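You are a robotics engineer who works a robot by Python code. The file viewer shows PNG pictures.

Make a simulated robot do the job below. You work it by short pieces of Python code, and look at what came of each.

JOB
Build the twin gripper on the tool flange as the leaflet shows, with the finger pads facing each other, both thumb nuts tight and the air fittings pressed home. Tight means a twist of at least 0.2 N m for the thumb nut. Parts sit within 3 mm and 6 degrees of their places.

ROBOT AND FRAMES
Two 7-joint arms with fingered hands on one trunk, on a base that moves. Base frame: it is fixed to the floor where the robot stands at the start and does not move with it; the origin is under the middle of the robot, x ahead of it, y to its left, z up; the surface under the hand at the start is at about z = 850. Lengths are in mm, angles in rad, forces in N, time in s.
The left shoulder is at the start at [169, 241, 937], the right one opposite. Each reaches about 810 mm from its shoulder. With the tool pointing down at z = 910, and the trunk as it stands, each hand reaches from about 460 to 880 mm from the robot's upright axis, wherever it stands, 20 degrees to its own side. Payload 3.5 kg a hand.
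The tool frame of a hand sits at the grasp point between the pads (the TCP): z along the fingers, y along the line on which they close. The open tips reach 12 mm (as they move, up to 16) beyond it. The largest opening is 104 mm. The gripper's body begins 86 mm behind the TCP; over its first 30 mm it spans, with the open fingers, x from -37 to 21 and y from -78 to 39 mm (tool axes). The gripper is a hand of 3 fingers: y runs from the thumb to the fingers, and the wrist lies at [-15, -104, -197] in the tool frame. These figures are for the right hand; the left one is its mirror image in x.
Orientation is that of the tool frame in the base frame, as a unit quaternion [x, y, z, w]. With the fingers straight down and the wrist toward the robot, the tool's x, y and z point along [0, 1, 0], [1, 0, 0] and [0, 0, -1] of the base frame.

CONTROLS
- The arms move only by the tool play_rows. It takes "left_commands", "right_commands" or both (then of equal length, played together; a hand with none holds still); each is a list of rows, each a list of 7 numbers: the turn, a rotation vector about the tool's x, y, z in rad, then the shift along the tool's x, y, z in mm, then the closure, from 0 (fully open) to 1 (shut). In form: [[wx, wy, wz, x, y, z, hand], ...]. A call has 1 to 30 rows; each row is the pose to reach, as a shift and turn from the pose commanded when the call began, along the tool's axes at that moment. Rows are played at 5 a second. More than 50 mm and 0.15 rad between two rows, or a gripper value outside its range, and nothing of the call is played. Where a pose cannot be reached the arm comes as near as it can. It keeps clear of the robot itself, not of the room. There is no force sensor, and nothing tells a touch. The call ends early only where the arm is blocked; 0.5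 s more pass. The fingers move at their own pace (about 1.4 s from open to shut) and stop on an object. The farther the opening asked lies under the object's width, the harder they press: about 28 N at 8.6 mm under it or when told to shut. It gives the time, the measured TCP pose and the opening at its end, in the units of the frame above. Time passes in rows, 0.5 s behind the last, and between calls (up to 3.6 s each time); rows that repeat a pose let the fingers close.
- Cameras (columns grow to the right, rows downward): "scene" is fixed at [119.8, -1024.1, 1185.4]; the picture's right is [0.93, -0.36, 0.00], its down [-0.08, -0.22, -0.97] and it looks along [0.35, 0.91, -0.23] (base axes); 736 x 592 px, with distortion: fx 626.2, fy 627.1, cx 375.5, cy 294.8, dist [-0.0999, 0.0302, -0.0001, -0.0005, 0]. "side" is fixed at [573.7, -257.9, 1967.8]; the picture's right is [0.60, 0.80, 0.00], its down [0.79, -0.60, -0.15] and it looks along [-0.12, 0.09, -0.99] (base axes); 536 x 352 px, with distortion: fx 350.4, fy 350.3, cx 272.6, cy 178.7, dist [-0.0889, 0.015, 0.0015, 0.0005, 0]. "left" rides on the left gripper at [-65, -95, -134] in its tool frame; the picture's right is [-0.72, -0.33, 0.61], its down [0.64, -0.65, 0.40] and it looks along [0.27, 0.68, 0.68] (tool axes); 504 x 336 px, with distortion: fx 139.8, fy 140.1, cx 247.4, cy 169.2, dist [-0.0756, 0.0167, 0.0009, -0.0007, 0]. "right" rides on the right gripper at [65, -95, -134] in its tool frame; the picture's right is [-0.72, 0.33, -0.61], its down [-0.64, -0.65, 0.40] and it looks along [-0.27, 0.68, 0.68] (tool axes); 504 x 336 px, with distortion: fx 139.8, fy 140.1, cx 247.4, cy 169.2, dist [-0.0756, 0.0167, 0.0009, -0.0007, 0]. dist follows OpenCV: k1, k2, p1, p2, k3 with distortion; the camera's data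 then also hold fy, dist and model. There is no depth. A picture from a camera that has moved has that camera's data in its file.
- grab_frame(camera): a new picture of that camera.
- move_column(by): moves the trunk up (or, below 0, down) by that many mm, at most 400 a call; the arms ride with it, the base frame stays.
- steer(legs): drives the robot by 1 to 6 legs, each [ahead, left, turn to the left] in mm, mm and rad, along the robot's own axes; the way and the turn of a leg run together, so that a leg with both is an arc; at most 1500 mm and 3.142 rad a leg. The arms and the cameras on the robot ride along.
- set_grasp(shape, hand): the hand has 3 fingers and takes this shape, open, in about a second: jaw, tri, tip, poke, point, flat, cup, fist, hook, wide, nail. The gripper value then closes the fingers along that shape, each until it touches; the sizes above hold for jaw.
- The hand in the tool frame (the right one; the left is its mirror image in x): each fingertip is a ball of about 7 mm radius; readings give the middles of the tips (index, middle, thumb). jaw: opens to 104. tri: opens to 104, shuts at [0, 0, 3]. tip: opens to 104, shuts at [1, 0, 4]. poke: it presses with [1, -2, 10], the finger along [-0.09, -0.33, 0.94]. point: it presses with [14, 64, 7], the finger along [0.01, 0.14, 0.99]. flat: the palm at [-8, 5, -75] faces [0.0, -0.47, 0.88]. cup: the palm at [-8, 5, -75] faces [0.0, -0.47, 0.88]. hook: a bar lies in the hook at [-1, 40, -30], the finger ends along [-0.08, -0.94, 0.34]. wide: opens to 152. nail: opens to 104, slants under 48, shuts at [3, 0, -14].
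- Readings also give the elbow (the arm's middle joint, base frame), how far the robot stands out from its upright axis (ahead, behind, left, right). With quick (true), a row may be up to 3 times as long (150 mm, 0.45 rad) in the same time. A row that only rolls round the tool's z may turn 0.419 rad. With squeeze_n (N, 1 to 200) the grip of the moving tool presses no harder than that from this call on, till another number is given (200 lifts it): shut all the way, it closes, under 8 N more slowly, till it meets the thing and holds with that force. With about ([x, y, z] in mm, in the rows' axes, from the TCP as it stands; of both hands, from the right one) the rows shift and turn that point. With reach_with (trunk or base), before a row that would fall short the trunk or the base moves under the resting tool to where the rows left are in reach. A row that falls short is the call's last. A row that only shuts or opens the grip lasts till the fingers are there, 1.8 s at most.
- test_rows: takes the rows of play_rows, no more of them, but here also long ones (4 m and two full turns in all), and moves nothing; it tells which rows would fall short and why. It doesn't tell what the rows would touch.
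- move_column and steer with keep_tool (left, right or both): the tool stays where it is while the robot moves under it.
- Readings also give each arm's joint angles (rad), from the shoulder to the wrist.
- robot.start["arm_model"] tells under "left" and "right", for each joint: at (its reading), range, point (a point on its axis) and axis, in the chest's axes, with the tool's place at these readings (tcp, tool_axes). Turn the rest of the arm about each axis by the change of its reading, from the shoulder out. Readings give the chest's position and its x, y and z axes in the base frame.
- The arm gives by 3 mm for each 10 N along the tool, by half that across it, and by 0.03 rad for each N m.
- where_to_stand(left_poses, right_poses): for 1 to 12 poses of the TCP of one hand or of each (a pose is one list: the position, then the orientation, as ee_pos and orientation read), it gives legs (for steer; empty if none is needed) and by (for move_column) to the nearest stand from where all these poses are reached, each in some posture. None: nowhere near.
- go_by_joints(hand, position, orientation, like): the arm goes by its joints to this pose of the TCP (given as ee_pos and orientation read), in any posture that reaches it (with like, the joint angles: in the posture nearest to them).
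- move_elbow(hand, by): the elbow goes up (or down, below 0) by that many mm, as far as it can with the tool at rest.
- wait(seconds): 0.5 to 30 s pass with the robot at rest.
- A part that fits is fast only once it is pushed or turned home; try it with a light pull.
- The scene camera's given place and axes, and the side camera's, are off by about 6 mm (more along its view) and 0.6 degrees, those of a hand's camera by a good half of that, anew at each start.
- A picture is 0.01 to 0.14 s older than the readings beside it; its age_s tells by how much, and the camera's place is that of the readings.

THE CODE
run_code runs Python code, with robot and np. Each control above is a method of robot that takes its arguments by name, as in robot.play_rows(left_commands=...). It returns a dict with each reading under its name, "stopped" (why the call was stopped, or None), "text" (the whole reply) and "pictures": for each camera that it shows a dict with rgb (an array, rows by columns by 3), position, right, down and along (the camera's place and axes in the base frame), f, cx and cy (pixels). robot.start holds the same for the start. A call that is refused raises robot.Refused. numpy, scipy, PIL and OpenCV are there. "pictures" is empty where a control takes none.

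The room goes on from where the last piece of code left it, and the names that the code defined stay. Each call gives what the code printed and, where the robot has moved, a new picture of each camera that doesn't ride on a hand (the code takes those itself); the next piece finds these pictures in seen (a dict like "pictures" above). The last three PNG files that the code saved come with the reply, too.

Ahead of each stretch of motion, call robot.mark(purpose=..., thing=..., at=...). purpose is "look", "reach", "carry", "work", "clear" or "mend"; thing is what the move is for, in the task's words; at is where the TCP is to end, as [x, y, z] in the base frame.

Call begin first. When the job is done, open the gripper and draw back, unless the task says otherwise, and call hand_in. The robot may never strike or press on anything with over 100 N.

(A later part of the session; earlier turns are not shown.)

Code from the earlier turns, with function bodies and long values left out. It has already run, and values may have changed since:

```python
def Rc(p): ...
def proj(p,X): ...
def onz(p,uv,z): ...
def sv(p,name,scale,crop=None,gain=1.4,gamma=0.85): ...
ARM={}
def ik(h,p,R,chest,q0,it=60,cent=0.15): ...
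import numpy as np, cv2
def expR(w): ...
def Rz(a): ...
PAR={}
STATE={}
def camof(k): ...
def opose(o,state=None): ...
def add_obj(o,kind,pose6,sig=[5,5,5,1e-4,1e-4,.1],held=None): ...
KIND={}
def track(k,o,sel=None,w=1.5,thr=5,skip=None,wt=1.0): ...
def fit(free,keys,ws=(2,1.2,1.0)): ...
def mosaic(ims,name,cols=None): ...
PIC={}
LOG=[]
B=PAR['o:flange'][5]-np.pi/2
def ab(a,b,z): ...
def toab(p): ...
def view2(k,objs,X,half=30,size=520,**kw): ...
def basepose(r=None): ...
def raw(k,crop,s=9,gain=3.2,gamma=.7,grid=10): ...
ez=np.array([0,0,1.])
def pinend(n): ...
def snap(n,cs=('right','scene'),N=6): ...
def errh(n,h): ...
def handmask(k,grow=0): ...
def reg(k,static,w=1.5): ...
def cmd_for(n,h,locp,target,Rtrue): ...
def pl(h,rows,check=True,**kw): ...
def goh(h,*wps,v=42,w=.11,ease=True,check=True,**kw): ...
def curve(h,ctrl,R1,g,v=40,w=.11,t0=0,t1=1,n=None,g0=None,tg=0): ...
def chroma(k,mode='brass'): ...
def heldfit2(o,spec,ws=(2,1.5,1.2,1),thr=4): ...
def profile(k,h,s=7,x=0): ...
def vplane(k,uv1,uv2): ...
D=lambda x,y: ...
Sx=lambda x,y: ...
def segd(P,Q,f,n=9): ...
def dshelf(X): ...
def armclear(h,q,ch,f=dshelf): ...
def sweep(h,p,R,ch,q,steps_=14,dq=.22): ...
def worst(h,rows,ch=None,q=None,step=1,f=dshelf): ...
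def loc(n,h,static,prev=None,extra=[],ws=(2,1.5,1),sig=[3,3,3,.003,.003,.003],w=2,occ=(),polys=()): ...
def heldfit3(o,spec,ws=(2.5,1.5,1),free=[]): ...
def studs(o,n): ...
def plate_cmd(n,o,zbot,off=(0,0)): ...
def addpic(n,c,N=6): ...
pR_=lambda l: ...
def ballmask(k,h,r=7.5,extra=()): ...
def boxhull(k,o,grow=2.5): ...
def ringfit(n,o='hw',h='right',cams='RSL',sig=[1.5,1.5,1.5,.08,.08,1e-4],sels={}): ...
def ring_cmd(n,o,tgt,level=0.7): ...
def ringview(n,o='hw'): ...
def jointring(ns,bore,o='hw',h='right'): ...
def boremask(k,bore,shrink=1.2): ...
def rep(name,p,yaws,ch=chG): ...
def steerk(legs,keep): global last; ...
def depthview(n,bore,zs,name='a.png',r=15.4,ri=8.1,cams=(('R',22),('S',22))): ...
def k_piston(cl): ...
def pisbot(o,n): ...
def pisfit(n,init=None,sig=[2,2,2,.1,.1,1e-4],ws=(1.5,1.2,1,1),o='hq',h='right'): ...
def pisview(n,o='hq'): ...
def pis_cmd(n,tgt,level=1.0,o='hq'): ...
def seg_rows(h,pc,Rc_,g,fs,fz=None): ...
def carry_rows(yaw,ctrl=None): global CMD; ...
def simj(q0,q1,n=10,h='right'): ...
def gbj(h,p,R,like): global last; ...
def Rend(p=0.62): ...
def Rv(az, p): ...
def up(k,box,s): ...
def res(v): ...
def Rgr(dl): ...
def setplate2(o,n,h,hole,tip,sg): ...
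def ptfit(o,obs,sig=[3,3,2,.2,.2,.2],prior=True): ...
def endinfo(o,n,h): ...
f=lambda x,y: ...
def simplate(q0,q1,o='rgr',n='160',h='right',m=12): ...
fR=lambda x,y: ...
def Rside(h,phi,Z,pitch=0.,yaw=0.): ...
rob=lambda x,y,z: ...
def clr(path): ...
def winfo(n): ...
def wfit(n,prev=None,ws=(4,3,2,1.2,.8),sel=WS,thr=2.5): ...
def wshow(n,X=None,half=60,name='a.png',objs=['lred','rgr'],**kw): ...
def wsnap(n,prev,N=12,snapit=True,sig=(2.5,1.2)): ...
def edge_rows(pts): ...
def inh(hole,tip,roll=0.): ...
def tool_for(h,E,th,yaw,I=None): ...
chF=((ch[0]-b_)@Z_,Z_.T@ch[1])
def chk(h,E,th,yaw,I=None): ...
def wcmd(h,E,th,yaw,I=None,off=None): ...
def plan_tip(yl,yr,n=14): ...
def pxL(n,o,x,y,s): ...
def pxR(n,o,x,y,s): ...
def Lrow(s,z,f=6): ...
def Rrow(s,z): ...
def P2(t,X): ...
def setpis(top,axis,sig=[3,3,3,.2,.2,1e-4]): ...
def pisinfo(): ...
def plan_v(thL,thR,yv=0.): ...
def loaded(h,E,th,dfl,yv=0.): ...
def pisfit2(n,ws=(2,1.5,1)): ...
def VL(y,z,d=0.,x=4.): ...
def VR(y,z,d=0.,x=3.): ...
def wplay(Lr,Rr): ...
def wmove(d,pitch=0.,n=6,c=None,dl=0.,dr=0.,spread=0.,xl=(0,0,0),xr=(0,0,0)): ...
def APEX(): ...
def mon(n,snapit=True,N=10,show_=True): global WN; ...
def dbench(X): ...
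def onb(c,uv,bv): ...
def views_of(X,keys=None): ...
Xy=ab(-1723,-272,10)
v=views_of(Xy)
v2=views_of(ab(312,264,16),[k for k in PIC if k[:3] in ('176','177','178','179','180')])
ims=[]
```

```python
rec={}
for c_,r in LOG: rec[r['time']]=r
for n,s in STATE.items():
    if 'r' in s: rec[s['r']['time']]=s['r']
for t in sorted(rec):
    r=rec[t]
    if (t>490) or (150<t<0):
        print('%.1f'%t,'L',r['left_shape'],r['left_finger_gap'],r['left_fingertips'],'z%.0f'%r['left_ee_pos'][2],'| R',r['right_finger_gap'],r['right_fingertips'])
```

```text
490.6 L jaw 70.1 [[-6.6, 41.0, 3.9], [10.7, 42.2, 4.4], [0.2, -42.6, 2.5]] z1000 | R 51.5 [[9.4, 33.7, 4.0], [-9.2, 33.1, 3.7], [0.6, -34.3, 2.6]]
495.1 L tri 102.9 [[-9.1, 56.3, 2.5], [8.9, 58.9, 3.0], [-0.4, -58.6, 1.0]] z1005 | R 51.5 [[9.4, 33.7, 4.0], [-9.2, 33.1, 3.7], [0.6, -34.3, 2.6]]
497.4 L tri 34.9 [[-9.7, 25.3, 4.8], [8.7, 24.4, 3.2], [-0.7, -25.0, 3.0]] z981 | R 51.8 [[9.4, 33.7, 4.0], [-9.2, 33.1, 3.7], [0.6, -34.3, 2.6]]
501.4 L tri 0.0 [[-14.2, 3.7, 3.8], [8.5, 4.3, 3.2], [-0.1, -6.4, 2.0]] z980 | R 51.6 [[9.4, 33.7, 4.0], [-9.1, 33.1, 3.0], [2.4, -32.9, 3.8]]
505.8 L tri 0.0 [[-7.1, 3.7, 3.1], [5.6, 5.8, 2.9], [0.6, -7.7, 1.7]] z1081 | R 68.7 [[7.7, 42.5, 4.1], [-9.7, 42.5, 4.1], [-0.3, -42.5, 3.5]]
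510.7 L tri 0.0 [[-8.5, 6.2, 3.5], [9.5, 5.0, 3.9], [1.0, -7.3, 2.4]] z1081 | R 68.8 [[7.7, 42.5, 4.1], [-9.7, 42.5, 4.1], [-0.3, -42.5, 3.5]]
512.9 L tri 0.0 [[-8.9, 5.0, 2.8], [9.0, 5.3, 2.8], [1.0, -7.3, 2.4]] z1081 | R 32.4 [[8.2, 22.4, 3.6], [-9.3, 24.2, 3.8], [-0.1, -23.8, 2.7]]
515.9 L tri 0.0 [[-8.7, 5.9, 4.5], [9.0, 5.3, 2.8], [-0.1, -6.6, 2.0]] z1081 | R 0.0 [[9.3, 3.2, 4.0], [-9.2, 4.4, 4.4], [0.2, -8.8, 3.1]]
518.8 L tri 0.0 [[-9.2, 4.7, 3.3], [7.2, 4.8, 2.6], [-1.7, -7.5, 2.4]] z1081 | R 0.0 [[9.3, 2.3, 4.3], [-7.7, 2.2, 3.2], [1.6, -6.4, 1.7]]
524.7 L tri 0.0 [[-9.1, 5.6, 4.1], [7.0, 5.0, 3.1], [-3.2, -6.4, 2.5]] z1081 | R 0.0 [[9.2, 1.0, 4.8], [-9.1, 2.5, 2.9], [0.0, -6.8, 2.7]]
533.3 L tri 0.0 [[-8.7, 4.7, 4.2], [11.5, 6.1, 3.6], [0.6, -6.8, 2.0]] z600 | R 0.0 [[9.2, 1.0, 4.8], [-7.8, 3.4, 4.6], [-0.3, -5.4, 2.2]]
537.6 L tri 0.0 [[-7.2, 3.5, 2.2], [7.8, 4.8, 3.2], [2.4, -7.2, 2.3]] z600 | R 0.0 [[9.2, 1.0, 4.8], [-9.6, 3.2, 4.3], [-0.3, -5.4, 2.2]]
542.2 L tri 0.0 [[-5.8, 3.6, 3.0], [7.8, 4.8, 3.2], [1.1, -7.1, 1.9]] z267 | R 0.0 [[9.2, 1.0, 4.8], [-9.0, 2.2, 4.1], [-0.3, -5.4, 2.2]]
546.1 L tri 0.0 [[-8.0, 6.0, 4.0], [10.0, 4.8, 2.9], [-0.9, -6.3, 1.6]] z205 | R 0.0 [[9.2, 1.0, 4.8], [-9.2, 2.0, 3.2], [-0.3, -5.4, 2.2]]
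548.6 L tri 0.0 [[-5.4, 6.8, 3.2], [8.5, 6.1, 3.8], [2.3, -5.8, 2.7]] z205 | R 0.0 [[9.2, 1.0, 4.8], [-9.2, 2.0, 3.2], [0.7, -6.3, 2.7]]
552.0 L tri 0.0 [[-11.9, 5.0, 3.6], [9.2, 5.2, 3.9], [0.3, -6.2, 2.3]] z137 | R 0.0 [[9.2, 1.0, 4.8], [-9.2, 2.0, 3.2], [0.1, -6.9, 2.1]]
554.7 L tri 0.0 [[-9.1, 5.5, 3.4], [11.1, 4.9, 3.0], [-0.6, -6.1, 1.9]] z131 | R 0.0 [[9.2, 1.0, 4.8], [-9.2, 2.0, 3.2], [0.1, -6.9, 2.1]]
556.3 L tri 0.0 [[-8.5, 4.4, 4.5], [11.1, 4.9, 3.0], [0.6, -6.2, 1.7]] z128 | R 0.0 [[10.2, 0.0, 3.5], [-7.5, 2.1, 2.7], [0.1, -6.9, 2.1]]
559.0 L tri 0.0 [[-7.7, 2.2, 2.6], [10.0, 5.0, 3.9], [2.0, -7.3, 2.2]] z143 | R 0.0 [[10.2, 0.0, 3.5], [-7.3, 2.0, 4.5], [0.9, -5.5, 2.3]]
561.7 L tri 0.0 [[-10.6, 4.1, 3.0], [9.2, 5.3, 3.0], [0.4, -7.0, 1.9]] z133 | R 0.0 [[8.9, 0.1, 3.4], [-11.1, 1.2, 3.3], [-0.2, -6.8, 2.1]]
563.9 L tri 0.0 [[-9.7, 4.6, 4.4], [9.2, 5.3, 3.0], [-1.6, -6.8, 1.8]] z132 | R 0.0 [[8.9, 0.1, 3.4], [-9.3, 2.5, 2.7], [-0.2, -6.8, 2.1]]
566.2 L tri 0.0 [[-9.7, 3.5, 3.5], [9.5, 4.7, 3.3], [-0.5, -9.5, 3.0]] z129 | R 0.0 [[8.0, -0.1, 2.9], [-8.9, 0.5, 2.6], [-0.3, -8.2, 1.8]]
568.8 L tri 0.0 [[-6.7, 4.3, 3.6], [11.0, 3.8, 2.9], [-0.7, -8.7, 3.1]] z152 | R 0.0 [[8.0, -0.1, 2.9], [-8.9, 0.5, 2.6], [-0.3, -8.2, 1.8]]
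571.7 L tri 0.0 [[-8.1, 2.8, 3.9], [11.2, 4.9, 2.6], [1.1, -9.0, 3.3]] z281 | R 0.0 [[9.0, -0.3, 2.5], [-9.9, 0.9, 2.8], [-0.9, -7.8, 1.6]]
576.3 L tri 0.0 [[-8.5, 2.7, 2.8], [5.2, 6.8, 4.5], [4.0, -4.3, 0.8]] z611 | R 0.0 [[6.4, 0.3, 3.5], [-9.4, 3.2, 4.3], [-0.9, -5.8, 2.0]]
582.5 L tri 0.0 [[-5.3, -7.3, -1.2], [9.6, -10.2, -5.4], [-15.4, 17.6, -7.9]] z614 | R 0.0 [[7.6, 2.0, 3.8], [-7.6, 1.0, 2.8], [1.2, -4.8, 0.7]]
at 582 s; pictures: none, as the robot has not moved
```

```python
for t in sorted(rec):
    r=rec[t]
    if t<330 and (r['left_finger_gap']<8 or r['right_finger_gap']<3):
        print('%.1f'%t,'L',r['left_shape'],r['left_finger_gap'],r['left_fingertips'],'z%.0f'%r['left_ee_pos'][2],'| R',r['right_shape'],r['right_finger_gap'],r['right_fingertips'])
```

```text
8.9, -3.1, -51.8], [-0.3, -7.0, 3.5]]
33.4 L jaw 103.6 [[-6.4, 58.3, 2.9], [10.4, 59.6, 4.3], [-0.9, -59.1, 2.1]] z1021 | R tip 0.1 [[1.5, 4.4, 4.0], [-9.3, -1.2, -58.3], [-1.2, -6.1, 2.7]]
38.4 L jaw 103.6 [[-6.4, 58.3, 2.9], [10.4, 59.6, 4.3], [-0.9, -59.1, 2.1]] z1021 | R tip 0.1 [[1.5, 4.4, 4.0], [-9.3, -1.2, -58.3], [-1.2, -6.1, 2.7]]
45.2 L jaw 103.6 [[-6.4, 58.3, 2.9], [10.4, 59.6, 4.3], [-0.9, -59.1, 2.1]] z1021 | R tri 0.0 [[8.7, 4.2, 3.3], [-9.0, 1.5, 2.7], [0.0, -4.8, 1.7]]
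46.0 L jaw 103.6 [[-6.4, 58.3, 2.9], [10.4, 59.6, 4.3], [-0.9, -59.1, 2.1]] z1021 | R tri 0.0 [[8.4, 1.4, 3.0], [-9.0, 1.5, 2.7], [-0.4, -3.3, 1.4]]
59.5 L jaw 103.6 [[-6.4, 58.3, 2.9], [10.4, 59.6, 4.3], [-0.9, -59.1, 2.1]] z1021 | R nail 2.4 [[3.9, 7.1, -12.8], [-8.9, -3.2, -52.6], [2.9, -11.4, -15.5]]
60.1 L jaw 103.6 [[-6.4, 58.3, 2.9], [10.4, 59.6, 4.3], [-0.9, -59.1, 2.1]] z1021 | R nail 2.1 [[3.9, 7.1, -12.8], [-8.9, -3.2, -52.6], [2.9, -11.4, -15.5]]
61.7 L jaw 103.6 [[-6.4, 58.3, 2.9], [10.4, 59.6, 4.3], [-0.9, -59.1, 2.1]] z1021 | R nail 2.1 [[3.9, 7.1, -12.8], [-8.9, -3.2, -52.6], [2.9, -11.4, -15.5]]
65.4 L jaw 103.6 [[-6.4, 58.3, 2.9], [10.4, 59.6, 4.3], [-0.9, -59.1, 2.1]] z1021 | R nail 1.8 [[3.9, 7.1, -12.8], [-9.0, -3.8, -53.1], [3.3, -10.9, -14.9]]
66.3 L jaw 103.6 [[-6.4, 58.3, 2.9], [10.4, 59.6, 4.3], [-0.9, -59.1, 2.1]] z1021 | R nail 1.5 [[3.9, 7.1, -12.8], [-9.0, -3.8, -53.1], [3.3, -10.9, -14.9]]
67.6 L jaw 103.6 [[-6.4, 58.3, 2.9], [10.4, 59.6, 4.3], [-0.9, -59.1, 2.1]] z1021 | R nail 1.4 [[3.9, 7.1, -12.8], [-9.0, -3.8, -53.1], [3.3, -10.9, -14.9]]
68.5 L jaw 103.6 [[-6.4, 58.3, 2.9], [10.4, 59.6, 4.3], [-0.9, -59.1, 2.1]] z1021 | R nail 1.6 [[3.9, 7.1, -12.8], [-9.0, -3.8, -53.1], [3.3, -10.9, -14.9]]
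114.5 L tri 40.6 [[-9.4, 27.3, 4.0], [9.3, 27.1, 4.4], [0.4, -27.8, 3.1]] z1042 | R jaw 0.0 [[4.5, 0.3, 4.1], [-11.4, 3.5, 2.8], [-0.8, -6.9, 2.7]]
129.5 L tri 0.0 [[-10.8, 3.2, 4.4], [6.8, 3.9, 3.0], [-1.0, -6.5, 0.9]] z1069 | R tip 15.2 [[0.3, 14.2, 4.2], [-9.4, -4.6, -46.8], [0.6, -15.4, 3.0]]
131.6 L tri 0.0 [[-10.3, 3.4, 4.0], [8.3, 3.9, 2.4], [0.1, -5.4, 2.2]] z1069 | R tip 34.6 [[0.2, 24.1, 3.7], [-9.4, -4.6, -46.8], [0.2, -23.6, 2.9]]
138.2 L tri 0.0 [[-9.3, 3.8, 4.5], [8.8, 4.5, 3.0], [0.1, -5.4, 2.2]] z1070 | R tri 24.8 [[9.3, 17.5, 3.9], [-9.0, 18.7, 3.3], [-0.1, -18.8, 2.4]]
140.8 L tri 0.0 [[-10.3, 4.0, 4.1], [8.8, 4.5, 3.0], [-1.6, -5.2, 1.6]] z1070 | R tri 32.4 [[7.9, 26.1, 4.1], [-9.3, 26.0, 3.7], [0.7, -25.9, 3.0]]
142.7 L tri 0.0 [[-9.9, 2.8, 3.3], [8.8, 4.5, 3.0], [-1.6, -5.2, 1.6]] z1070 | R tri 36.4 [[7.9, 26.1, 4.1], [-9.3, 26.0, 3.7], [-0.1, -26.1, 2.8]]
145.0 L tri 0.0 [[-9.9, 2.8, 3.3], [8.8, 4.5, 3.0], [-1.6, -5.2, 1.6]] z1070 | R tri 24.2 [[9.5, 18.8, 3.6], [-9.1, 18.9, 4.2], [0.7, -20.1, 2.7]]
147.0 L tri 0.0 [[-9.9, 2.8, 3.3], [8.8, 4.5, 3.0], [-1.6, -5.2, 1.6]] z1070 | R tri 1.1 [[3.2, 5.7, 2.7], [-8.7, 6.0, 4.0], [0.3, -7.2, 1.9]]
150.0 L tri 0.0 [[-9.9, 2.8, 3.3], [8.6, 4.2, 2.7], [-1.6, -5.2, 1.6]] z1070 | R tri 0.1 [[7.8, 5.9, 3.2], [-9.0, 4.5, 3.7], [0.3, -7.2, 1.9]]
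160.7 L tri 0.0 [[-7.4, 3.2, 3.6], [6.3, 2.8, 3.4], [-1.6, -5.2, 1.6]] z600 | R tri 0.1 [[7.9, 5.4, 3.5], [-9.5, 5.5, 3.6], [-1.6, -7.5, 2.9]]
162.7 L tri 0.0 [[-9.3, 2.0, 3.5], [6.3, 2.8, 3.4], [-1.9, -4.5, 1.5]] z520 | R tri 0.1 [[7.9, 5.4, 3.5], [-9.4, 5.1, 3.7], [-1.6, -7.5, 2.9]]
169.3 L tri 0.0 [[-9.8, 3.4, 3.9], [7.0, 3.9, 3.1], [-1.9, -4.5, 1.5]] z520 | R tri 0.1 [[7.9, 5.4, 3.5], [-8.7, 4.8, 3.7], [-1.6, -7.5, 2.9]]
173.4 L tri 0.0 [[-8.6, 4.0, 4.6], [10.1, 2.1, 4.1], [-0.7, -5.5, 2.3]] z220 | R tri 0.1 [[7.9, 5.4, 3.5], [-8.7, 4.8, 3.7], [0.6, -7.0, 2.5]]
175.9 L tri 0.0 [[-8.4, 1.8, 4.0], [10.1, 2.1, 4.1], [0.1, -4.3, 2.0]] z131 | R tri 0.1 [[7.9, 5.4, 3.5], [-8.7, 4.8, 3.7], [0.6, -7.0, 2.5]]
177.4 L tri 0.0 [[-8.4, 1.8, 4.0], [10.1, 2.1, 4.1], [0.1, -4.3, 2.0]] z117 | R tri 0.1 [[7.9, 5.4, 3.5], [-8.7, 4.8, 3.7], [0.6, -7.0, 2.5]]
179.4 L tri 0.0 [[-8.4, 1.8, 4.0], [10.1, 2.1, 4.1], [0.1, -4.3, 2.0]] z116 | R tri 0.1 [[7.9, 5.4, 3.5], [-7.6, 4.7, 3.0], [0.6, -7.0, 2.5]]
182.6 L tri 0.0 [[-8.7, 2.3, 3.8], [10.1, 2.1, 4.1], [0.1, -4.3, 2.0]] z142 | R tri 0.1 [[7.9, 5.4, 3.5], [-7.6, 4.7, 3.0], [0.6, -7.0, 2.5]]
185.2 L tri 0.0 [[-8.7, 2.3, 3.8], [10.1, 2.1, 4.1], [0.1, -4.3, 2.0]] z226 | R tri 0.1 [[7.9, 5.4, 3.5], [-7.6, 4.7, 3.0], [0.6, -7.0, 2.5]]
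187.8 L tri 0.0 [[-8.7, 2.3, 3.8], [10.1, 2.1, 4.1], [0.9, -5.4, 3.0]] z287 | R tri 0.1 [[7.9, 5.4, 3.5], [-7.6, 4.7, 3.0], [0.6, -7.0, 2.5]]
189.8 L tri 0.0 [[-8.3, 2.4, 3.5], [11.1, 4.6, 3.1], [1.6, -5.4, 2.1]] z404 | R tri 0.1 [[7.9, 5.4, 3.5], [-7.6, 4.7, 3.0], [0.6, -7.0, 2.5]]
191.3 L tri 0.0 [[-8.3, 2.4, 3.5], [11.1, 4.6, 3.1], [1.6, -5.4, 2.1]] z405 | R tri 0.1 [[7.9, 5.4, 3.5], [-7.5, 4.6, 3.3], [0.6, -7.0, 2.5]]
194.9 L tri 0.0 [[-8.3, 2.4, 3.5], [9.1, 4.9, 2.5], [1.6, -5.4, 2.1]] z656 | R tri 0.1 [[7.9, 5.4, 3.5], [-7.5, 4.6, 3.3], [0.6, -7.0, 2.5]]
196.1 L tri 0.0 [[-8.3, 2.4, 3.5], [7.6, 3.4, 3.2], [-0.4, -5.5, 1.8]] z655 | R tri 0.1 [[7.9, 5.4, 3.5], [-7.5, 4.6, 3.3], [0.6, -7.0, 2.5]]
201.2 L tri 0.0 [[-7.4, 3.0, 3.7], [9.4, 2.6, 2.5], [-0.1, -3.8, 1.9]] z1033 | R tri 0.2 [[9.8, 5.2, 2.9], [-9.4, 4.7, 3.6], [-0.8, -6.6, 2.4]]
203.5 L tri 0.0 [[-8.3, 2.2, 4.0], [9.4, 2.6, 2.5], [-0.1, -3.8, 1.9]] z1107 | R tri 0.0 [[11.1, 5.3, 2.7], [-9.4, 4.7, 3.6], [0.8, -6.9, 2.0]]
208.3 L tri 0.0 [[-7.9, 1.6, 2.0], [10.2, 4.4, 3.4], [-0.1, -3.8, 1.9]] z1106 | R tri 0.0 [[11.0, 4.1, 3.2], [-8.3, 4.6, 4.2], [0.8, -7.2, 1.7]]
210.8 L tri 0.0 [[-7.6, 3.1, 3.9], [10.7, 3.3, 3.4], [-0.1, -3.8, 1.9]] z1105 | R tri 0.0 [[6.9, 5.0, 3.1], [-9.4, 3.0, 2.9], [1.5, -7.3, 2.8]]
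212.6 L tri 0.0 [[-8.1, 1.7, 4.0], [8.4, 3.9, 2.8], [-0.1, -3.8, 1.9]] z1001 | R tri 0.0 [[9.1, 5.0, 3.4], [-9.4, 3.0, 2.9], [1.5, -7.3, 2.8]]
214.6 L tri 0.0 [[-8.1, 1.7, 4.0], [8.4, 3.9, 2.8], [-0.1, -3.8, 1.9]] z974 | R tri 0.0 [[7.1, 5.4, 2.5], [-9.1, 4.1, 2.3], [1.3, -6.9, 2.9]]
216.0 L tri 0.0 [[-8.1, 1.7, 4.0], [8.4, 3.9, 2.8], [-0.1, -3.8, 1.9]] z971 | R tri 0.0 [[7.1, 5.4, 2.5], [-9.1, 4.1, 2.3], [0.6, -7.5, 3.3]]
217.8 L tri 0.0 [[-8.1, 1.7, 4.0], [8.4, 3.9, 2.8], [-0.1, -3.8, 1.9]] z970 | R tri 0.0 [[8.5, 3.7, 3.3], [-7.7, 3.8, 4.2], [-0.9, -7.0, 2.3]]
219.8 L tri 0.0 [[-7.7, 1.4, 2.9], [6.9, 4.3, 4.2], [-0.1, -3.8, 1.9]] z964 | R tri 0.0 [[10.4, 2.3, 2.7], [-8.6, 6.6, 3.9], [-4.3, -7.0, 1.7]]
221.9 L tri 0.0 [[-8.4, 1.5, 2.9], [10.1, 5.1, 3.9], [1.0, -4.6, 1.1]] z1010 | R tri 0.0 [[6.0, 6.4, 3.1], [-9.1, 1.9, 3.2], [2.1, -7.3, 2.6]]
224.3 L tri 0.0 [[-8.9, 2.4, 3.0], [8.1, 4.7, 2.8], [-0.1, -3.4, 0.5]] z1128 | R tri 0.0 [[6.0, 6.4, 3.1], [-8.1, 2.0, 2.8], [2.1, -7.3, 2.6]]
230.9 L tri 0.0 [[-7.2, 3.0, 3.8], [8.9, 3.0, 3.3], [-1.3, -3.7, 1.4]] z1120 | R tri 0.0 [[4.5, -11.8, -3.6], [-7.6, 5.0, 5.0], [-16.5, 1.0, -0.7]]
235.4 L tri 0.0 [[-7.2, 3.0, 3.8], [8.9, 3.0, 3.3], [-1.3, -3.7, 1.4]] z1097 | R tri 0.0 [[4.5, -11.8, -3.6], [-8.2, 3.9, 3.8], [-16.4, 0.5, -1.5]]
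238.6 L tri 0.0 [[-7.2, 3.0, 3.8], [7.5, 3.1, 1.9], [-1.3, -3.7, 1.4]] z1027 | R tri 0.0 [[4.5, -11.8, -3.6], [-7.7, 3.0, 4.0], [-15.8, 2.2, -1.8]]
240.6 L tri 0.0 [[-7.2, 3.0, 3.8], [7.5, 3.1, 1.9], [-1.3, -3.7, 1.4]] z912 | R tri 0.0 [[4.5, -11.8, -3.6], [-7.7, 3.0, 4.0], [-15.8, 2.2, -1.8]]
266.5 L tri 12.3 [[-8.6, 12.6, 4.0], [8.2, 12.9, 4.2], [-0.1, -14.3, 3.2]] z1028 | R nail 2.8 [[4.1, 6.7, -14.3], [-8.7, -3.3, -56.8], [2.6, -10.4, -15.7]]
267.7 L tri 12.3 [[-8.6, 12.6, 4.0], [8.2, 12.9, 4.2], [-0.1, -14.3, 3.2]] z1028 | R nail 2.7 [[4.1, 6.7, -14.3], [-8.7, -3.3, -56.8], [3.4, -11.2, -14.9]]
268.8 L tri 12.3 [[-8.6, 12.6, 4.0], [8.2, 12.9, 4.2], [-0.1, -14.3, 3.2]] z1028 | R nail 2.6 [[4.1, 6.7, -14.3], [-8.7, -3.3, -56.8], [3.4, -11.2, -14.9]]
269.8 L tri 12.3 [[-8.6, 12.6, 4.0], [8.2, 12.9, 4.2], [-0.1, -14.3, 3.2]] z1028 | R nail 2.6 [[4.1, 6.7, -14.3], [-8.7, -3.3, -56.8], [3.4, -11.2, -14.9]]
270.3 L tri 12.3 [[-8.6, 12.6, 4.0], [8.2, 12.9, 4.2], [-0.1, -14.3, 3.2]] z1029 | R nail 2.6 [[4.1, 6.7, -14.3], [-8.7, -3.3, -56.8], [3.4, -11.2, -14.9]]
at 582 s; pictures: none, as the robot has not moved
```

```python
ks=[k for k in PIC if k.endswith('R') and k[:3].isdigit() and 160<=int(k[:3])<=180]
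print([(k,STATE[k[:-1]]['r']['time']) for k in ks])
ims=[raw(k,(165,165,275,255),s=4.2,gain=2.0) for k in ['161R','162R','163R','164R','166R','168R','172R','174R','176R','177R','179R','180R'] if k in PIC]
mosaic(ims,'a.png',4)
```

```text
[('160R', 518.8), ('161R', 524.7), ('162R', 533.3), ('163R', 537.6), ('164R', 542.2), ('165R', 546.1), ('166R', 548.6), ('167R', 548.6), ('168R', 552.0), ('169R', 554.7), ('170R', 556.3), ('171R', 559.0), ('172R', 561.7), ('173R', 563.9), ('174R', 566.2), ('175R', 568.8), ('176R', 571.7), ('177R', 576.3), ('178R', 576.3), ('179R', 582.5), ('180R', 582.5)]
at 582 s; pictures: a.png
```

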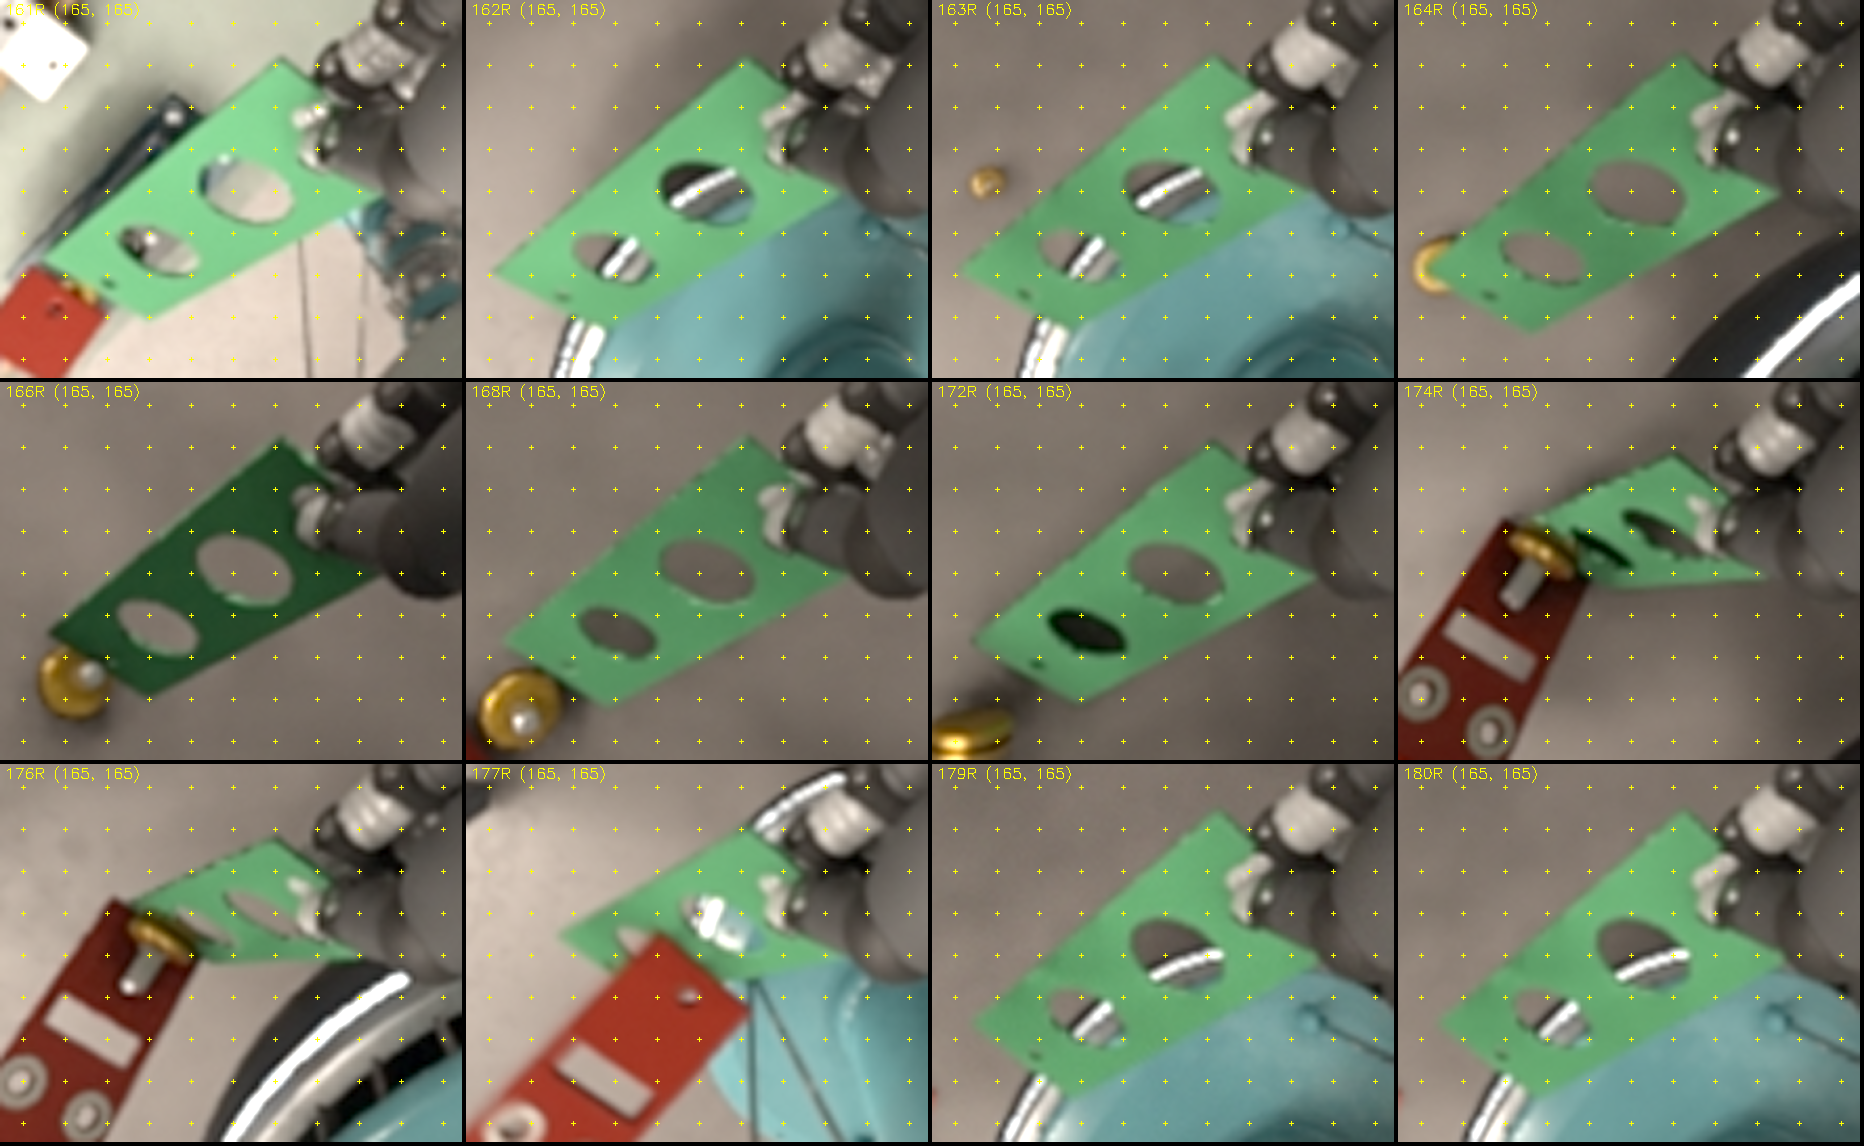

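```python
print(KIND['red'][0](np.array([0,0,500.])).keys()); print(KIND['green'][0](np.array([0,0,500.])))
add_obj('fr','red',np.r_[ab(317,-604,5.3),0,0,B-.225],[20,20,.01,1e-4,1e-4,.3])
for k in ('180L','180R'): handmask(k)
for w in (4,2):
    for k in ('180L','180R'): track(k,'fr',w=w,sel='t',thr=3)
    fit(['o:fr'],[('180L','fr'),('180R','fr')],ws=(w,w*.7))
p,R=opose('fr'); print(toab(p),PAR['o:fr'][5]-B)
mosaic([view2(k,['fr'],p,half=30,size=480) for k in ('180L','180R')]+[raw('180L',(290,125,340,165),s=11,gain=1.8),raw('180R',(70,220,120,260),s=11,gain=1.8)],'a.png',2)
```

```text
dict_keys(['t+y', 't-x', 't-y', 't+x', 'h+', 'h-', 'sA+y', 'sA-x', 'sA-y', 'sA+x', 'sB+y', 'sB-x', 'sB-y', 'sB+x', 'po+', 'pi+', 'po-', 'pi-'])
{'t+y': ('l', array([84.799, 27.98 ,  0.   ]), array([-84.799,  27.98 ,   0.   ]), 3), 't-x': ('l', array([-84.799,  27.98 ,   0.   ]), array([-84.799, -27.98 ,   0.   ]), 3), 't-y': ('l', array([-84.799, -27.98 ,   0.   ]), array([ 84.799, -27.98 ,   0.   ]), 3), 't+x': ('l', array([ 84.799, -27.98 ,   0.   ]), array([84.799, 27.98 ,  0.   ]), 3), 'h+': ('c', array([72.866,  0.   ,  0.   ]), np.float64(3.3356731953114465), 0, 6.283185307179586), 'h-': ('c', array([-72.866,   0.   ,   0.   ]), np.float64(3.3356731953114465), 0, 6.283185307179586), 'c+': ('c', array([30.07,  0.  ,  0.  ]), np.float64(15.944501602494837), 0, 6.283185307179586), 'c-': ('c', array([-30.07,   0.  ,   0.  ]), np.float64(15.944501602494837), 0, 6.283185307179586)}
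[ 318.4 -600.8    5.3] -0.23465474977485817
at 582 s; pictures: a.png
```

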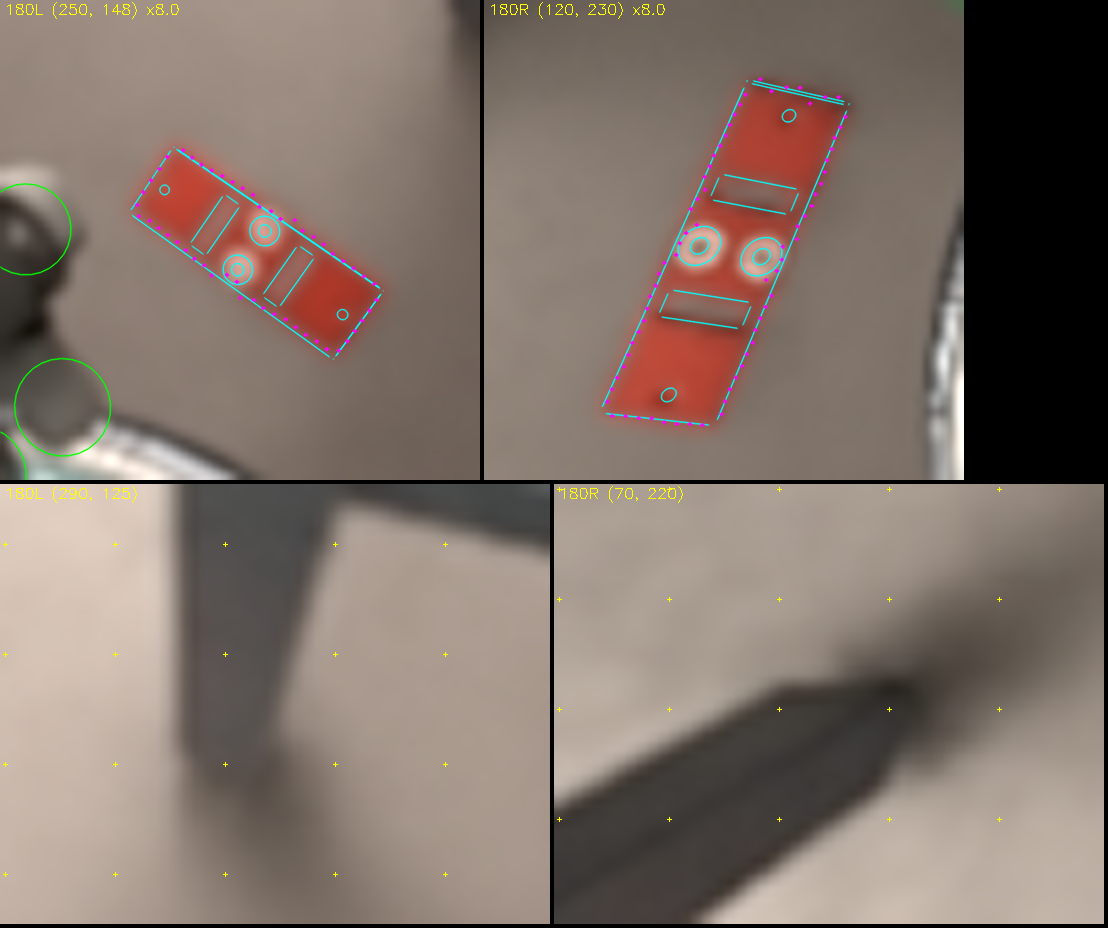

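```python
print(toab(onz(camof('180R'),[(90.5,237.8)],0)[0]).round(),toab(onz(camof('180R'),[(102,237.6)],0)[0]).round(),toab(onz(camof('180R'),[(99.3,247)],0)[0]).round())
print(toab(onz(camof('180L'),[(305.6,149)],0)[0]).round(),toab(onz(camof('180L'),[(313,150.5)],0)[0]).round())
def legov(k,a0,a1,b0,b1,crop,s=4,gain=1.8,z1=800):
    im=raw(k,crop,s=s,gain=gain,grid=20); c=camof(k)
    for a_ in (a0,a1):
        for b_ in (b0,b1):
            X=np.array([ab(a_,b_,z) for z in np.linspace(0,z1,40)]); cc=(X-c['position'])@Rc(c).T; X=X[(cc[:,2]>0)&(np.hypot(cc[:,0],cc[:,1])/np.maximum(cc[:,2],1e-6)<2.3)]
            uv=proj(c,X); cv2.polylines(im,[(((uv-crop[:2]+.5)*s-.5)*16).round().astype(np.int32)],False,(0,255,255),1,cv2.LINE_AA,4)
    return im
mosaic([legov('180L',382,422,-434,-394,(270,0,400,170),5),legov('180R',382,422,-434,-394,(0,200,130,336),6)],'a.png')
print(ARM['left']['rng'],ARM['right']['rng'])
```

```text
[ 415. -376.    0.] [ 415. -411.    0.] [ 380. -410.    0.]
[ 382. -409.    0.] [ 419. -405.    0.]
[[-1.152  2.967]
 [-0.401  2.566]
 [-2.566  2.566]
 [ 0.035  2.513]
 [-2.862  2.862]
 [-2.007  2.007]
 [-3.002  3.002]] [[-1.152  2.967]
 [-0.401  2.566]
 [-2.566  2.566]
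 [ 0.035  2.513]
 [-2.862  2.862]
 [-2.007  2.007]
 [-3.002  3.002]]
at 582 s; pictures: a.png
```

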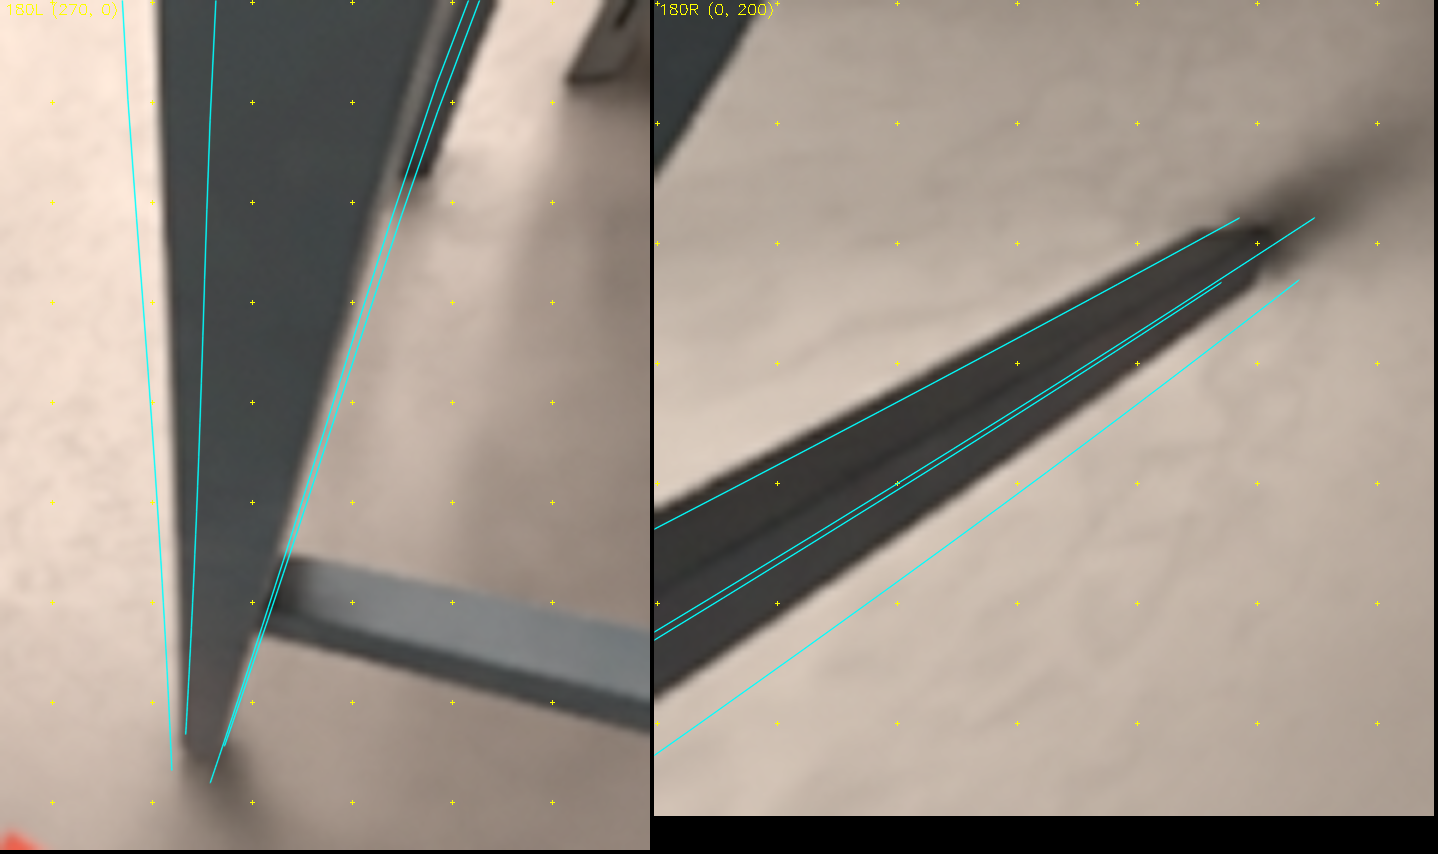

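```python
for n in [str(i) for i in list(range(53,66))+list(range(162,181))]:
    if n in STATE and 'r' in STATE[n]:
        r=STATE[n]['r']; b,Z=basepose(r); print(n,r['time'],r['stands out'],((np.array(r['chest position'])-b)@Z).round(),[((np.array(r[h+'_ee_pos'])-b)@Z).round().tolist() for h in ('left','right')],[c for c in 'SDLR' if n+c in PIC])
```

```text
53 169.3 [377.0, 240.0, 349.0, 385.0] [  44.    0. 1206.] [[293.0, 139.0, 520.0], [287.0, -120.0, 537.0]] ['L', 'R']
54 173.4 [378.0, 240.0, 370.0, 297.0] [169.   2. 906.] [[293.0, 138.0, 220.0], [287.0, -122.0, 236.0]] ['L', 'R']
55 175.9 [386.0, 240.0, 318.0, 301.0] [169.   2. 905.] [[272.0, 136.0, 131.0], [306.0, -86.0, 152.0]] ['L', 'R']
56 177.4 [386.0, 240.0, 303.0, 302.0] [169.   2. 906.] [[276.0, 131.0, 117.0], [306.0, -80.0, 141.0]] ['L', 'R']
57 179.4 [386.0, 240.0, 301.0, 302.0] [169.   2. 906.] [[278.0, 116.0, 116.0], [306.0, -80.0, 141.0]] ['L', 'R']
58 182.6 [385.0, 240.0, 307.0, 308.0] [169.   2. 907.] [[278.0, 107.0, 142.0], [304.0, -71.0, 169.0]] ['L', 'R']
59 185.2 [385.0, 240.0, 350.0, 349.0] [169.   2. 907.] [[279.0, 102.0, 226.0], [305.0, -68.0, 255.0]] ['L', 'R']
60 189.8 [404.0, 240.0, 363.0, 347.0] [ 113.    0. 1026.] [[286.0, 102.0, 404.0], [312.0, -63.0, 436.0]] ['L', 'R']
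61 194.9 [415.0, 240.0, 357.0, 326.0] [  27.    1. 1275.] [[289.0, 103.0, 656.0], [316.0, -62.0, 685.0]] ['L', 'R']
62 201.2 [426.0, 240.0, 346.0, 312.0] [  -3.    0. 1652.] [[293.0, 104.0, 1033.0], [322.0, -61.0, 1065.0]] ['L', 'R']
63 208.3 [395.0, 240.0, 364.0, 340.0] [  -2.   -2. 1653.] [[281.0, 100.0, 1106.0], [310.0, -65.0, 1135.0]] ['L', 'R']
64 212.6 [503.0, 240.0, 295.0, 303.0] [  -1.    0. 1550.] [[385.0, 140.0, 1001.0], [412.0, -25.0, 1032.0]] ['L', 'R']
65 216.0 [491.0, 240.0, 356.0, 303.0] [   0.    0. 1549.] [[379.0, 141.0, 971.0], [408.0, -38.0, 995.0]] ['L', 'R']
162 533.3 [404.0, 240.0, 410.0, 381.0] [  36.   -1. 1239.] [[319.0, 130.0, 600.0], [320.0, -126.0, 599.0]] ['D', 'L', 'R']
163 537.6 [405.0, 240.0, 409.0, 381.0] [  37.   -2. 1240.] [[319.0, 130.0, 600.0], [321.0, -125.0, 600.0]] ['D', 'L', 'R']
164 542.2 [404.0, 240.0, 369.0, 339.0] [169.  -2. 906.] [[319.0, 131.0, 267.0], [320.0, -126.0, 267.0]] ['L', 'R']
165 546.1 [444.0, 240.0, 393.0, 296.0] [169.  -2. 907.] [[323.0, 205.0, 205.0], [399.0, 4.0, 204.0]] ['L', 'R']
166 548.6 [407.0, 240.0, 394.0, 299.0] [169.  -2. 906.] [[323.0, 205.0, 205.0], [361.0, 3.0, 180.0]] ['L', 'R']
167 548.6 [407.0, 240.0, 394.0, 299.0] [169.  -2. 906.] [[323.0, 205.0, 205.0], [361.0, 3.0, 180.0]] ['L', 'R']
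168 552.0 [440.0, 240.0, 299.0, 297.0] [169.  -2. 907.] [[273.0, 115.0, 137.0], [383.0, -76.0, 162.0]] ['L', 'R']
169 554.7 [413.0, 240.0, 302.0, 300.0] [170.  -1. 907.] [[280.0, 111.0, 131.0], [357.0, -43.0, 169.0]] ['L', 'R']
170 556.3 [413.0, 240.0, 302.0, 297.0] [170.  -2. 907.] [[280.0, 109.0, 128.0], [356.0, -43.0, 180.0]] ['L', 'R']
171 559.0 [405.0, 240.0, 327.0, 302.0] [170.  -2. 907.] [[266.0, 144.0, 143.0], [348.0, -32.0, 166.0]] ['L', 'R']
172 561.7 [386.0, 240.0, 323.0, 299.0] [170.  -2. 907.] [[301.0, 139.0, 133.0], [299.0, -113.0, 133.0]] ['L', 'R']
173 563.9 [388.0, 240.0, 305.0, 302.0] [169.  -2. 906.] [[306.0, 110.0, 132.0], [302.0, -91.0, 132.0]] ['L', 'R']
174 566.2 [389.0, 240.0, 326.0, 325.0] [169.  -2. 906.] [[306.0, 100.0, 129.0], [303.0, -89.0, 132.0]] ['L', 'R']
175 568.8 [367.0, 240.0, 359.0, 365.0] [169.  -2. 906.] [[296.0, 100.0, 152.0], [291.0, -89.0, 154.0]] ['L', 'R']
176 571.7 [388.0, 240.0, 455.0, 470.0] [169.  -2. 905.] [[313.0, 114.0, 281.0], [309.0, -102.0, 283.0]] ['L', 'R']
177 576.3 [388.0, 240.0, 362.0, 368.0] [  37.   -1. 1236.] [[312.0, 113.0, 611.0], [308.0, -101.0, 612.0]] ['L', 'R']
178 576.3 [388.0, 240.0, 362.0, 368.0] [  37.   -1. 1236.] [[312.0, 113.0, 611.0], [308.0, -101.0, 612.0]] ['D', 'L', 'R']
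179 582.5 [402.0, 240.0, 357.0, 341.0] [  37.   -2. 1236.] [[318.0, 149.0, 614.0], [319.0, -141.0, 613.0]] ['L', 'R']
180 582.5 [402.0, 240.0, 357.0, 341.0] [  37.   -2. 1236.] [[318.0, 149.0, 614.0], [319.0, -141.0, 613.0]] ['S', 'D', 'L', 'R']
at 582 s; pictures: none, as the robot has not moved
```

```python
LEG=(398.5,-411.)
def ikr(h,p,R,q0,pr=True,tag=''):
    q,e,mm,P_=ik(h,p,R,chF,q0,80,.05); s=1 if h=='right' else -1
    if pr: print(tag,h,'tcp',p.round(),q.round(2),'err %.1f'%e,'wrist',P_[5].round(),'elb',P_[3].round(),'cam',(p+R@[65*s,-95,-134]).round())
    return q,e,P_
def lgrip(Ft,psi,al,tilt=0.):
    d=Rz(-psi)@np.array([0,1.,0]); u=-d*np.cos(al)+ez*np.sin(al); nr=d*np.sin(al)+ez*np.cos(al)
    foot=np.r_[Ft,0]-d*5.3*np.sin(al); hole=foot+158*u+2.65*nr
    z=-u; y=-nr; R=np.stack([np.cross(y,z),y,z],1)@expR([tilt,0,0]); return hole-R@np.array([0,-1,3.]),R
for psi,Ft in [(.26,(400,140)),(.1,(395,130)),(0,(400,130))]:
    print('psi',psi); d=Rz(-psi)@np.array([0,1.,0]); F3=np.r_[Ft,0]
    print('corner',(F3+Rz(-psi)@[-57.5,-27,0]).round())
    for E,th in [(F3-170*d,.35),(F3-170*d,.7),(F3-100*d+ez*40,.7),(F3-45*d+ez*75,1.15)]:
        p,R=tool_for('right',E,th,-psi); ikr('right',p,R,[.4,0,-.7,.8,-.2,-.7,2.3])
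    p,R=lgrip(Ft,psi,1.05)
    for q0 in ([.4,0,-.7,.8,-.2,-.7,-1.],[.4,0,-.7,.8,2.,.7,-2.],[.4,0,.7,.8,-.2,-.7,-2.5]): ikr('left',p,R,q0)
```

```text
psi 0.26
corner [337. 129.   0.]
 right tcp [342. -79. 152.] [ 0.58 -0.33 -0.36  0.43 -0.72 -1.2   2.76] err 45.4 wrist [342. -17. 387.] elb [ 237. -134.  618.] cam [428. -17. 293.]
 right tcp [ 330. -125.  123.] [ 0.56 -0.19 -0.18  0.36 -0.6  -0.65  2.54] err 0.0 wrist [ 321. -114.  346.] elb [ 234. -179.  604.] cam [ 402. -116.  284.]
 right tcp [348. -58. 163.] [ 0.47 -0.25 -0.39  0.66 -0.48 -0.93  2.56] err 0.0 wrist [339. -47. 386.] elb [ 207. -158.  606.] cam [420. -48. 324.]
 right tcp [351. -46. 140.] [ 0.52 -0.1  -0.45  0.46  0.32 -0.39  1.98] err 0.0 wrist [ 316. -130.  345.] elb [ 221. -199.  599.] cam [ 404. -107.  298.]
 left tcp [379.  60. 140.] [ 0.85 -0.26 -2.09  0.1   1.57 -0.42 -1.2 ] err 44.0 wrist [370.  68. 371.] elb [274. 138. 625.] cam [320.  91. 304.]
 left tcp [379.  60. 140.] [ 1.11 -0.24 -2.57  0.78  2.86  0.42 -3.  ] err 512.9 wrist [323.   9. 406.] elb [334. 153. 646.] cam [320.  91. 304.]
 left tcp [379.  60. 140.] [ 0.82 -0.36  1.45  0.12 -1.81 -0.42 -1.42] err 47.7 wrist [369.  62. 373.] elb [284. 158. 622.] cam [320.  91. 304.]
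psi 0.1
corner [335. 109.   0.]
 right tcp [373. -95. 152.] [ 0.61 -0.3  -0.4   0.43 -0.73 -1.17  2.63] err 43.3 wrist [359. -32. 386.] elb [ 247. -143.  617.] cam [448. -21. 293.]
 right tcp [ 368. -143.  123.] [ 0.66 -0.15 -0.26  0.27 -0.49 -0.63  2.37] err 4.4 wrist [ 356. -136.  350.] elb [ 264. -190.  609.] cam [ 438. -122.  284.]
 right tcp [375. -74. 163.] [ 0.54 -0.19 -0.48  0.63 -0.38 -0.93  2.41] err 0.0 wrist [364. -64. 386.] elb [ 227. -173.  605.] cam [445. -52. 324.]
 right tcp [376. -62. 140.] [ 0.72 -0.1  -0.69  0.2   0.79 -0.36  1.63] err 1.8 wrist [ 355. -150.  347.] elb [ 274. -194.  611.] cam [ 439. -113.  298.]
 left tcp [387.  47. 140.] [ 0.86 -0.26 -2.06  0.11  1.49 -0.42 -0.99] err 52.0 wrist [373.  62. 375.] elb [277. 136. 627.] cam [324.  69. 304.]
 left tcp [387.  47. 140.] [ 1.03 -0.28 -0.06  0.03  2.86  0.31 -3.  ] err 548.7 wrist [479.  80. 421.] elb [359. 155. 662.] cam [324.  69. 304.]
 left tcp [387.  47. 140.] [ 0.83 -0.36  1.47  0.15 -1.84 -0.41 -1.25] err 79.7 wrist [373.  71. 371.] elb [285. 158. 622.] cam [324.  69. 304.]
psi 0
corner [342. 103.   0.]
 right tcp [401. -96. 152.] [ 0.65 -0.28 -0.43  0.43 -0.73 -1.15  2.54] err 49.1 wrist [376. -36. 390.] elb [ 257. -147.  618.] cam [468. -15. 293.]
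 right tcp [ 401. -145.  123.] [ 0.8  -0.17  0.24  0.08 -0.94 -0.53  2.25] err 20.7 wrist [ 382. -147.  357.] elb [ 304. -197.  621.] cam [ 468. -117.  284.]
 right tcp [401. -75. 163.] [ 0.66 -0.19 -0.57  0.49 -0.29 -0.88  2.36] err 0.0 wrist [389. -66. 386.] elb [ 260. -171.  612.] cam [468. -47. 324.]
 right tcp [401. -63. 140.] [ 0.83 -0.   -1.65  0.32  1.53 -0.34  1.78] err 34.9 wrist [ 368. -154.  351.] elb [ 283. -213.  611.] cam [ 468. -108.  298.]
 left tcp [400.  47. 140.] [ 0.87 -0.26 -1.97  0.1   1.4  -0.42 -0.9 ] err 56.8 wrist [381.  63. 377.] elb [281. 135. 628.] cam [335.  62. 304.]
 left tcp [400.  47. 140.] [ 0.77 -0.3   0.07  0.39  2.86  0.6  -3.  ] err 495.2 wrist [443.  80. 401.] elb [295. 153. 627.] cam [335.  62. 304.]
 left tcp [400.  47. 140.] [ 0.85 -0.35  1.52  0.16 -1.86 -0.4  -1.18] err 96.9 wrist [384.  83. 371.] elb [290. 163. 622.] cam [335.  62. 304.]
at 582 s; pictures: none, as the robot has not moved
```

```python
def ikb(h,p,R,seeds,it=80):
    best=None
    for q0 in seeds:
        q,e,mm,P_=ik(h,p,R,chF,q0,it,.03)
        if best is None or e<best[1]: best=(q,e,P_)
        if e<.5: break
    return best
def slack(h,p,R,seeds):
    """how far the pose could go down (mm) and still be reached"""
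    ok=None
    for dz in (30,20,10,5,0,-5,-10,-20):
        q,e,P_=ikb(h,p+[0,0,dz],R,seeds,50)
        if e<1: ok=dz; seeds=[q]
        else: break
    return None if ok is None else -ok
SR=[[.4,0,-.7,.8,-.2,-.7,2.3]]; SL=[[.5,-.1,-.5,.7,0,-.5,-1.2]]
for psi,Ft in [(.26,(380,170)),(.26,(375,190)),(.4,(385,180)),(.4,(380,200)),(.55,(390,190))]:
    d=Rz(-psi)@np.array([0,1.,0]); F3=np.r_[Ft,0]
    out=[]
    for E,th in [(F3-170*d,.45),(F3-170*d,.7),(F3-45*d+ez*75,1.0)]:
        p,R=tool_for('right',E,th,-psi); out.append((p.round().tolist(),round(np.hypot(*p[:2])),slack('right',p,R,SR)))
    p,R=lgrip(Ft,psi,1.1)
    print(psi,Ft,'corner',(F3+Rz(-psi)@[-57.5,-27,0]).round()[:2],out,'| L',p.round(),slack('left',p,R,SL))
```

```text
0.26 (380, 170) corner [317. 159.] [([319.0, -63.0, 145.0], 325, -30), ([310.0, -95.0, 123.0], 324, -5), ([334.0, -5.0, 162.0], 334, 20)] | L [360.  96. 144.] 0
0.26 (375, 190) corner [312. 179.] [([314.0, -43.0, 145.0], 317, None), ([305.0, -75.0, 123.0], 314, -10), ([329.0, 15.0, 162.0], 329, 10)] | L [355. 116. 144.] 10
0.4 (385, 180) corner [322. 178.] [([292.0, -42.0, 145.0], 295, None), ([279.0, -73.0, 123.0], 288, -5), ([315.0, 13.0, 162.0], 315, 10)] | L [355. 110. 144.] 5
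0.4 (380, 200) corner [317. 198.] [([287.0, -22.0, 145.0], 288, None), ([274.0, -53.0, 123.0], 279, -10), ([310.0, 33.0, 162.0], 312, 10)] | L [350. 130. 144.] 10
0.55 (390, 190) corner [327. 197.] [([265.0, -16.0, 145.0], 265, None), ([247.0, -44.0, 123.0], 251, -20), ([296.0, 35.0, 162.0], 298, -10)] | L [350. 125. 144.] 10
at 582 s; pictures: none, as the robot has not moved
```

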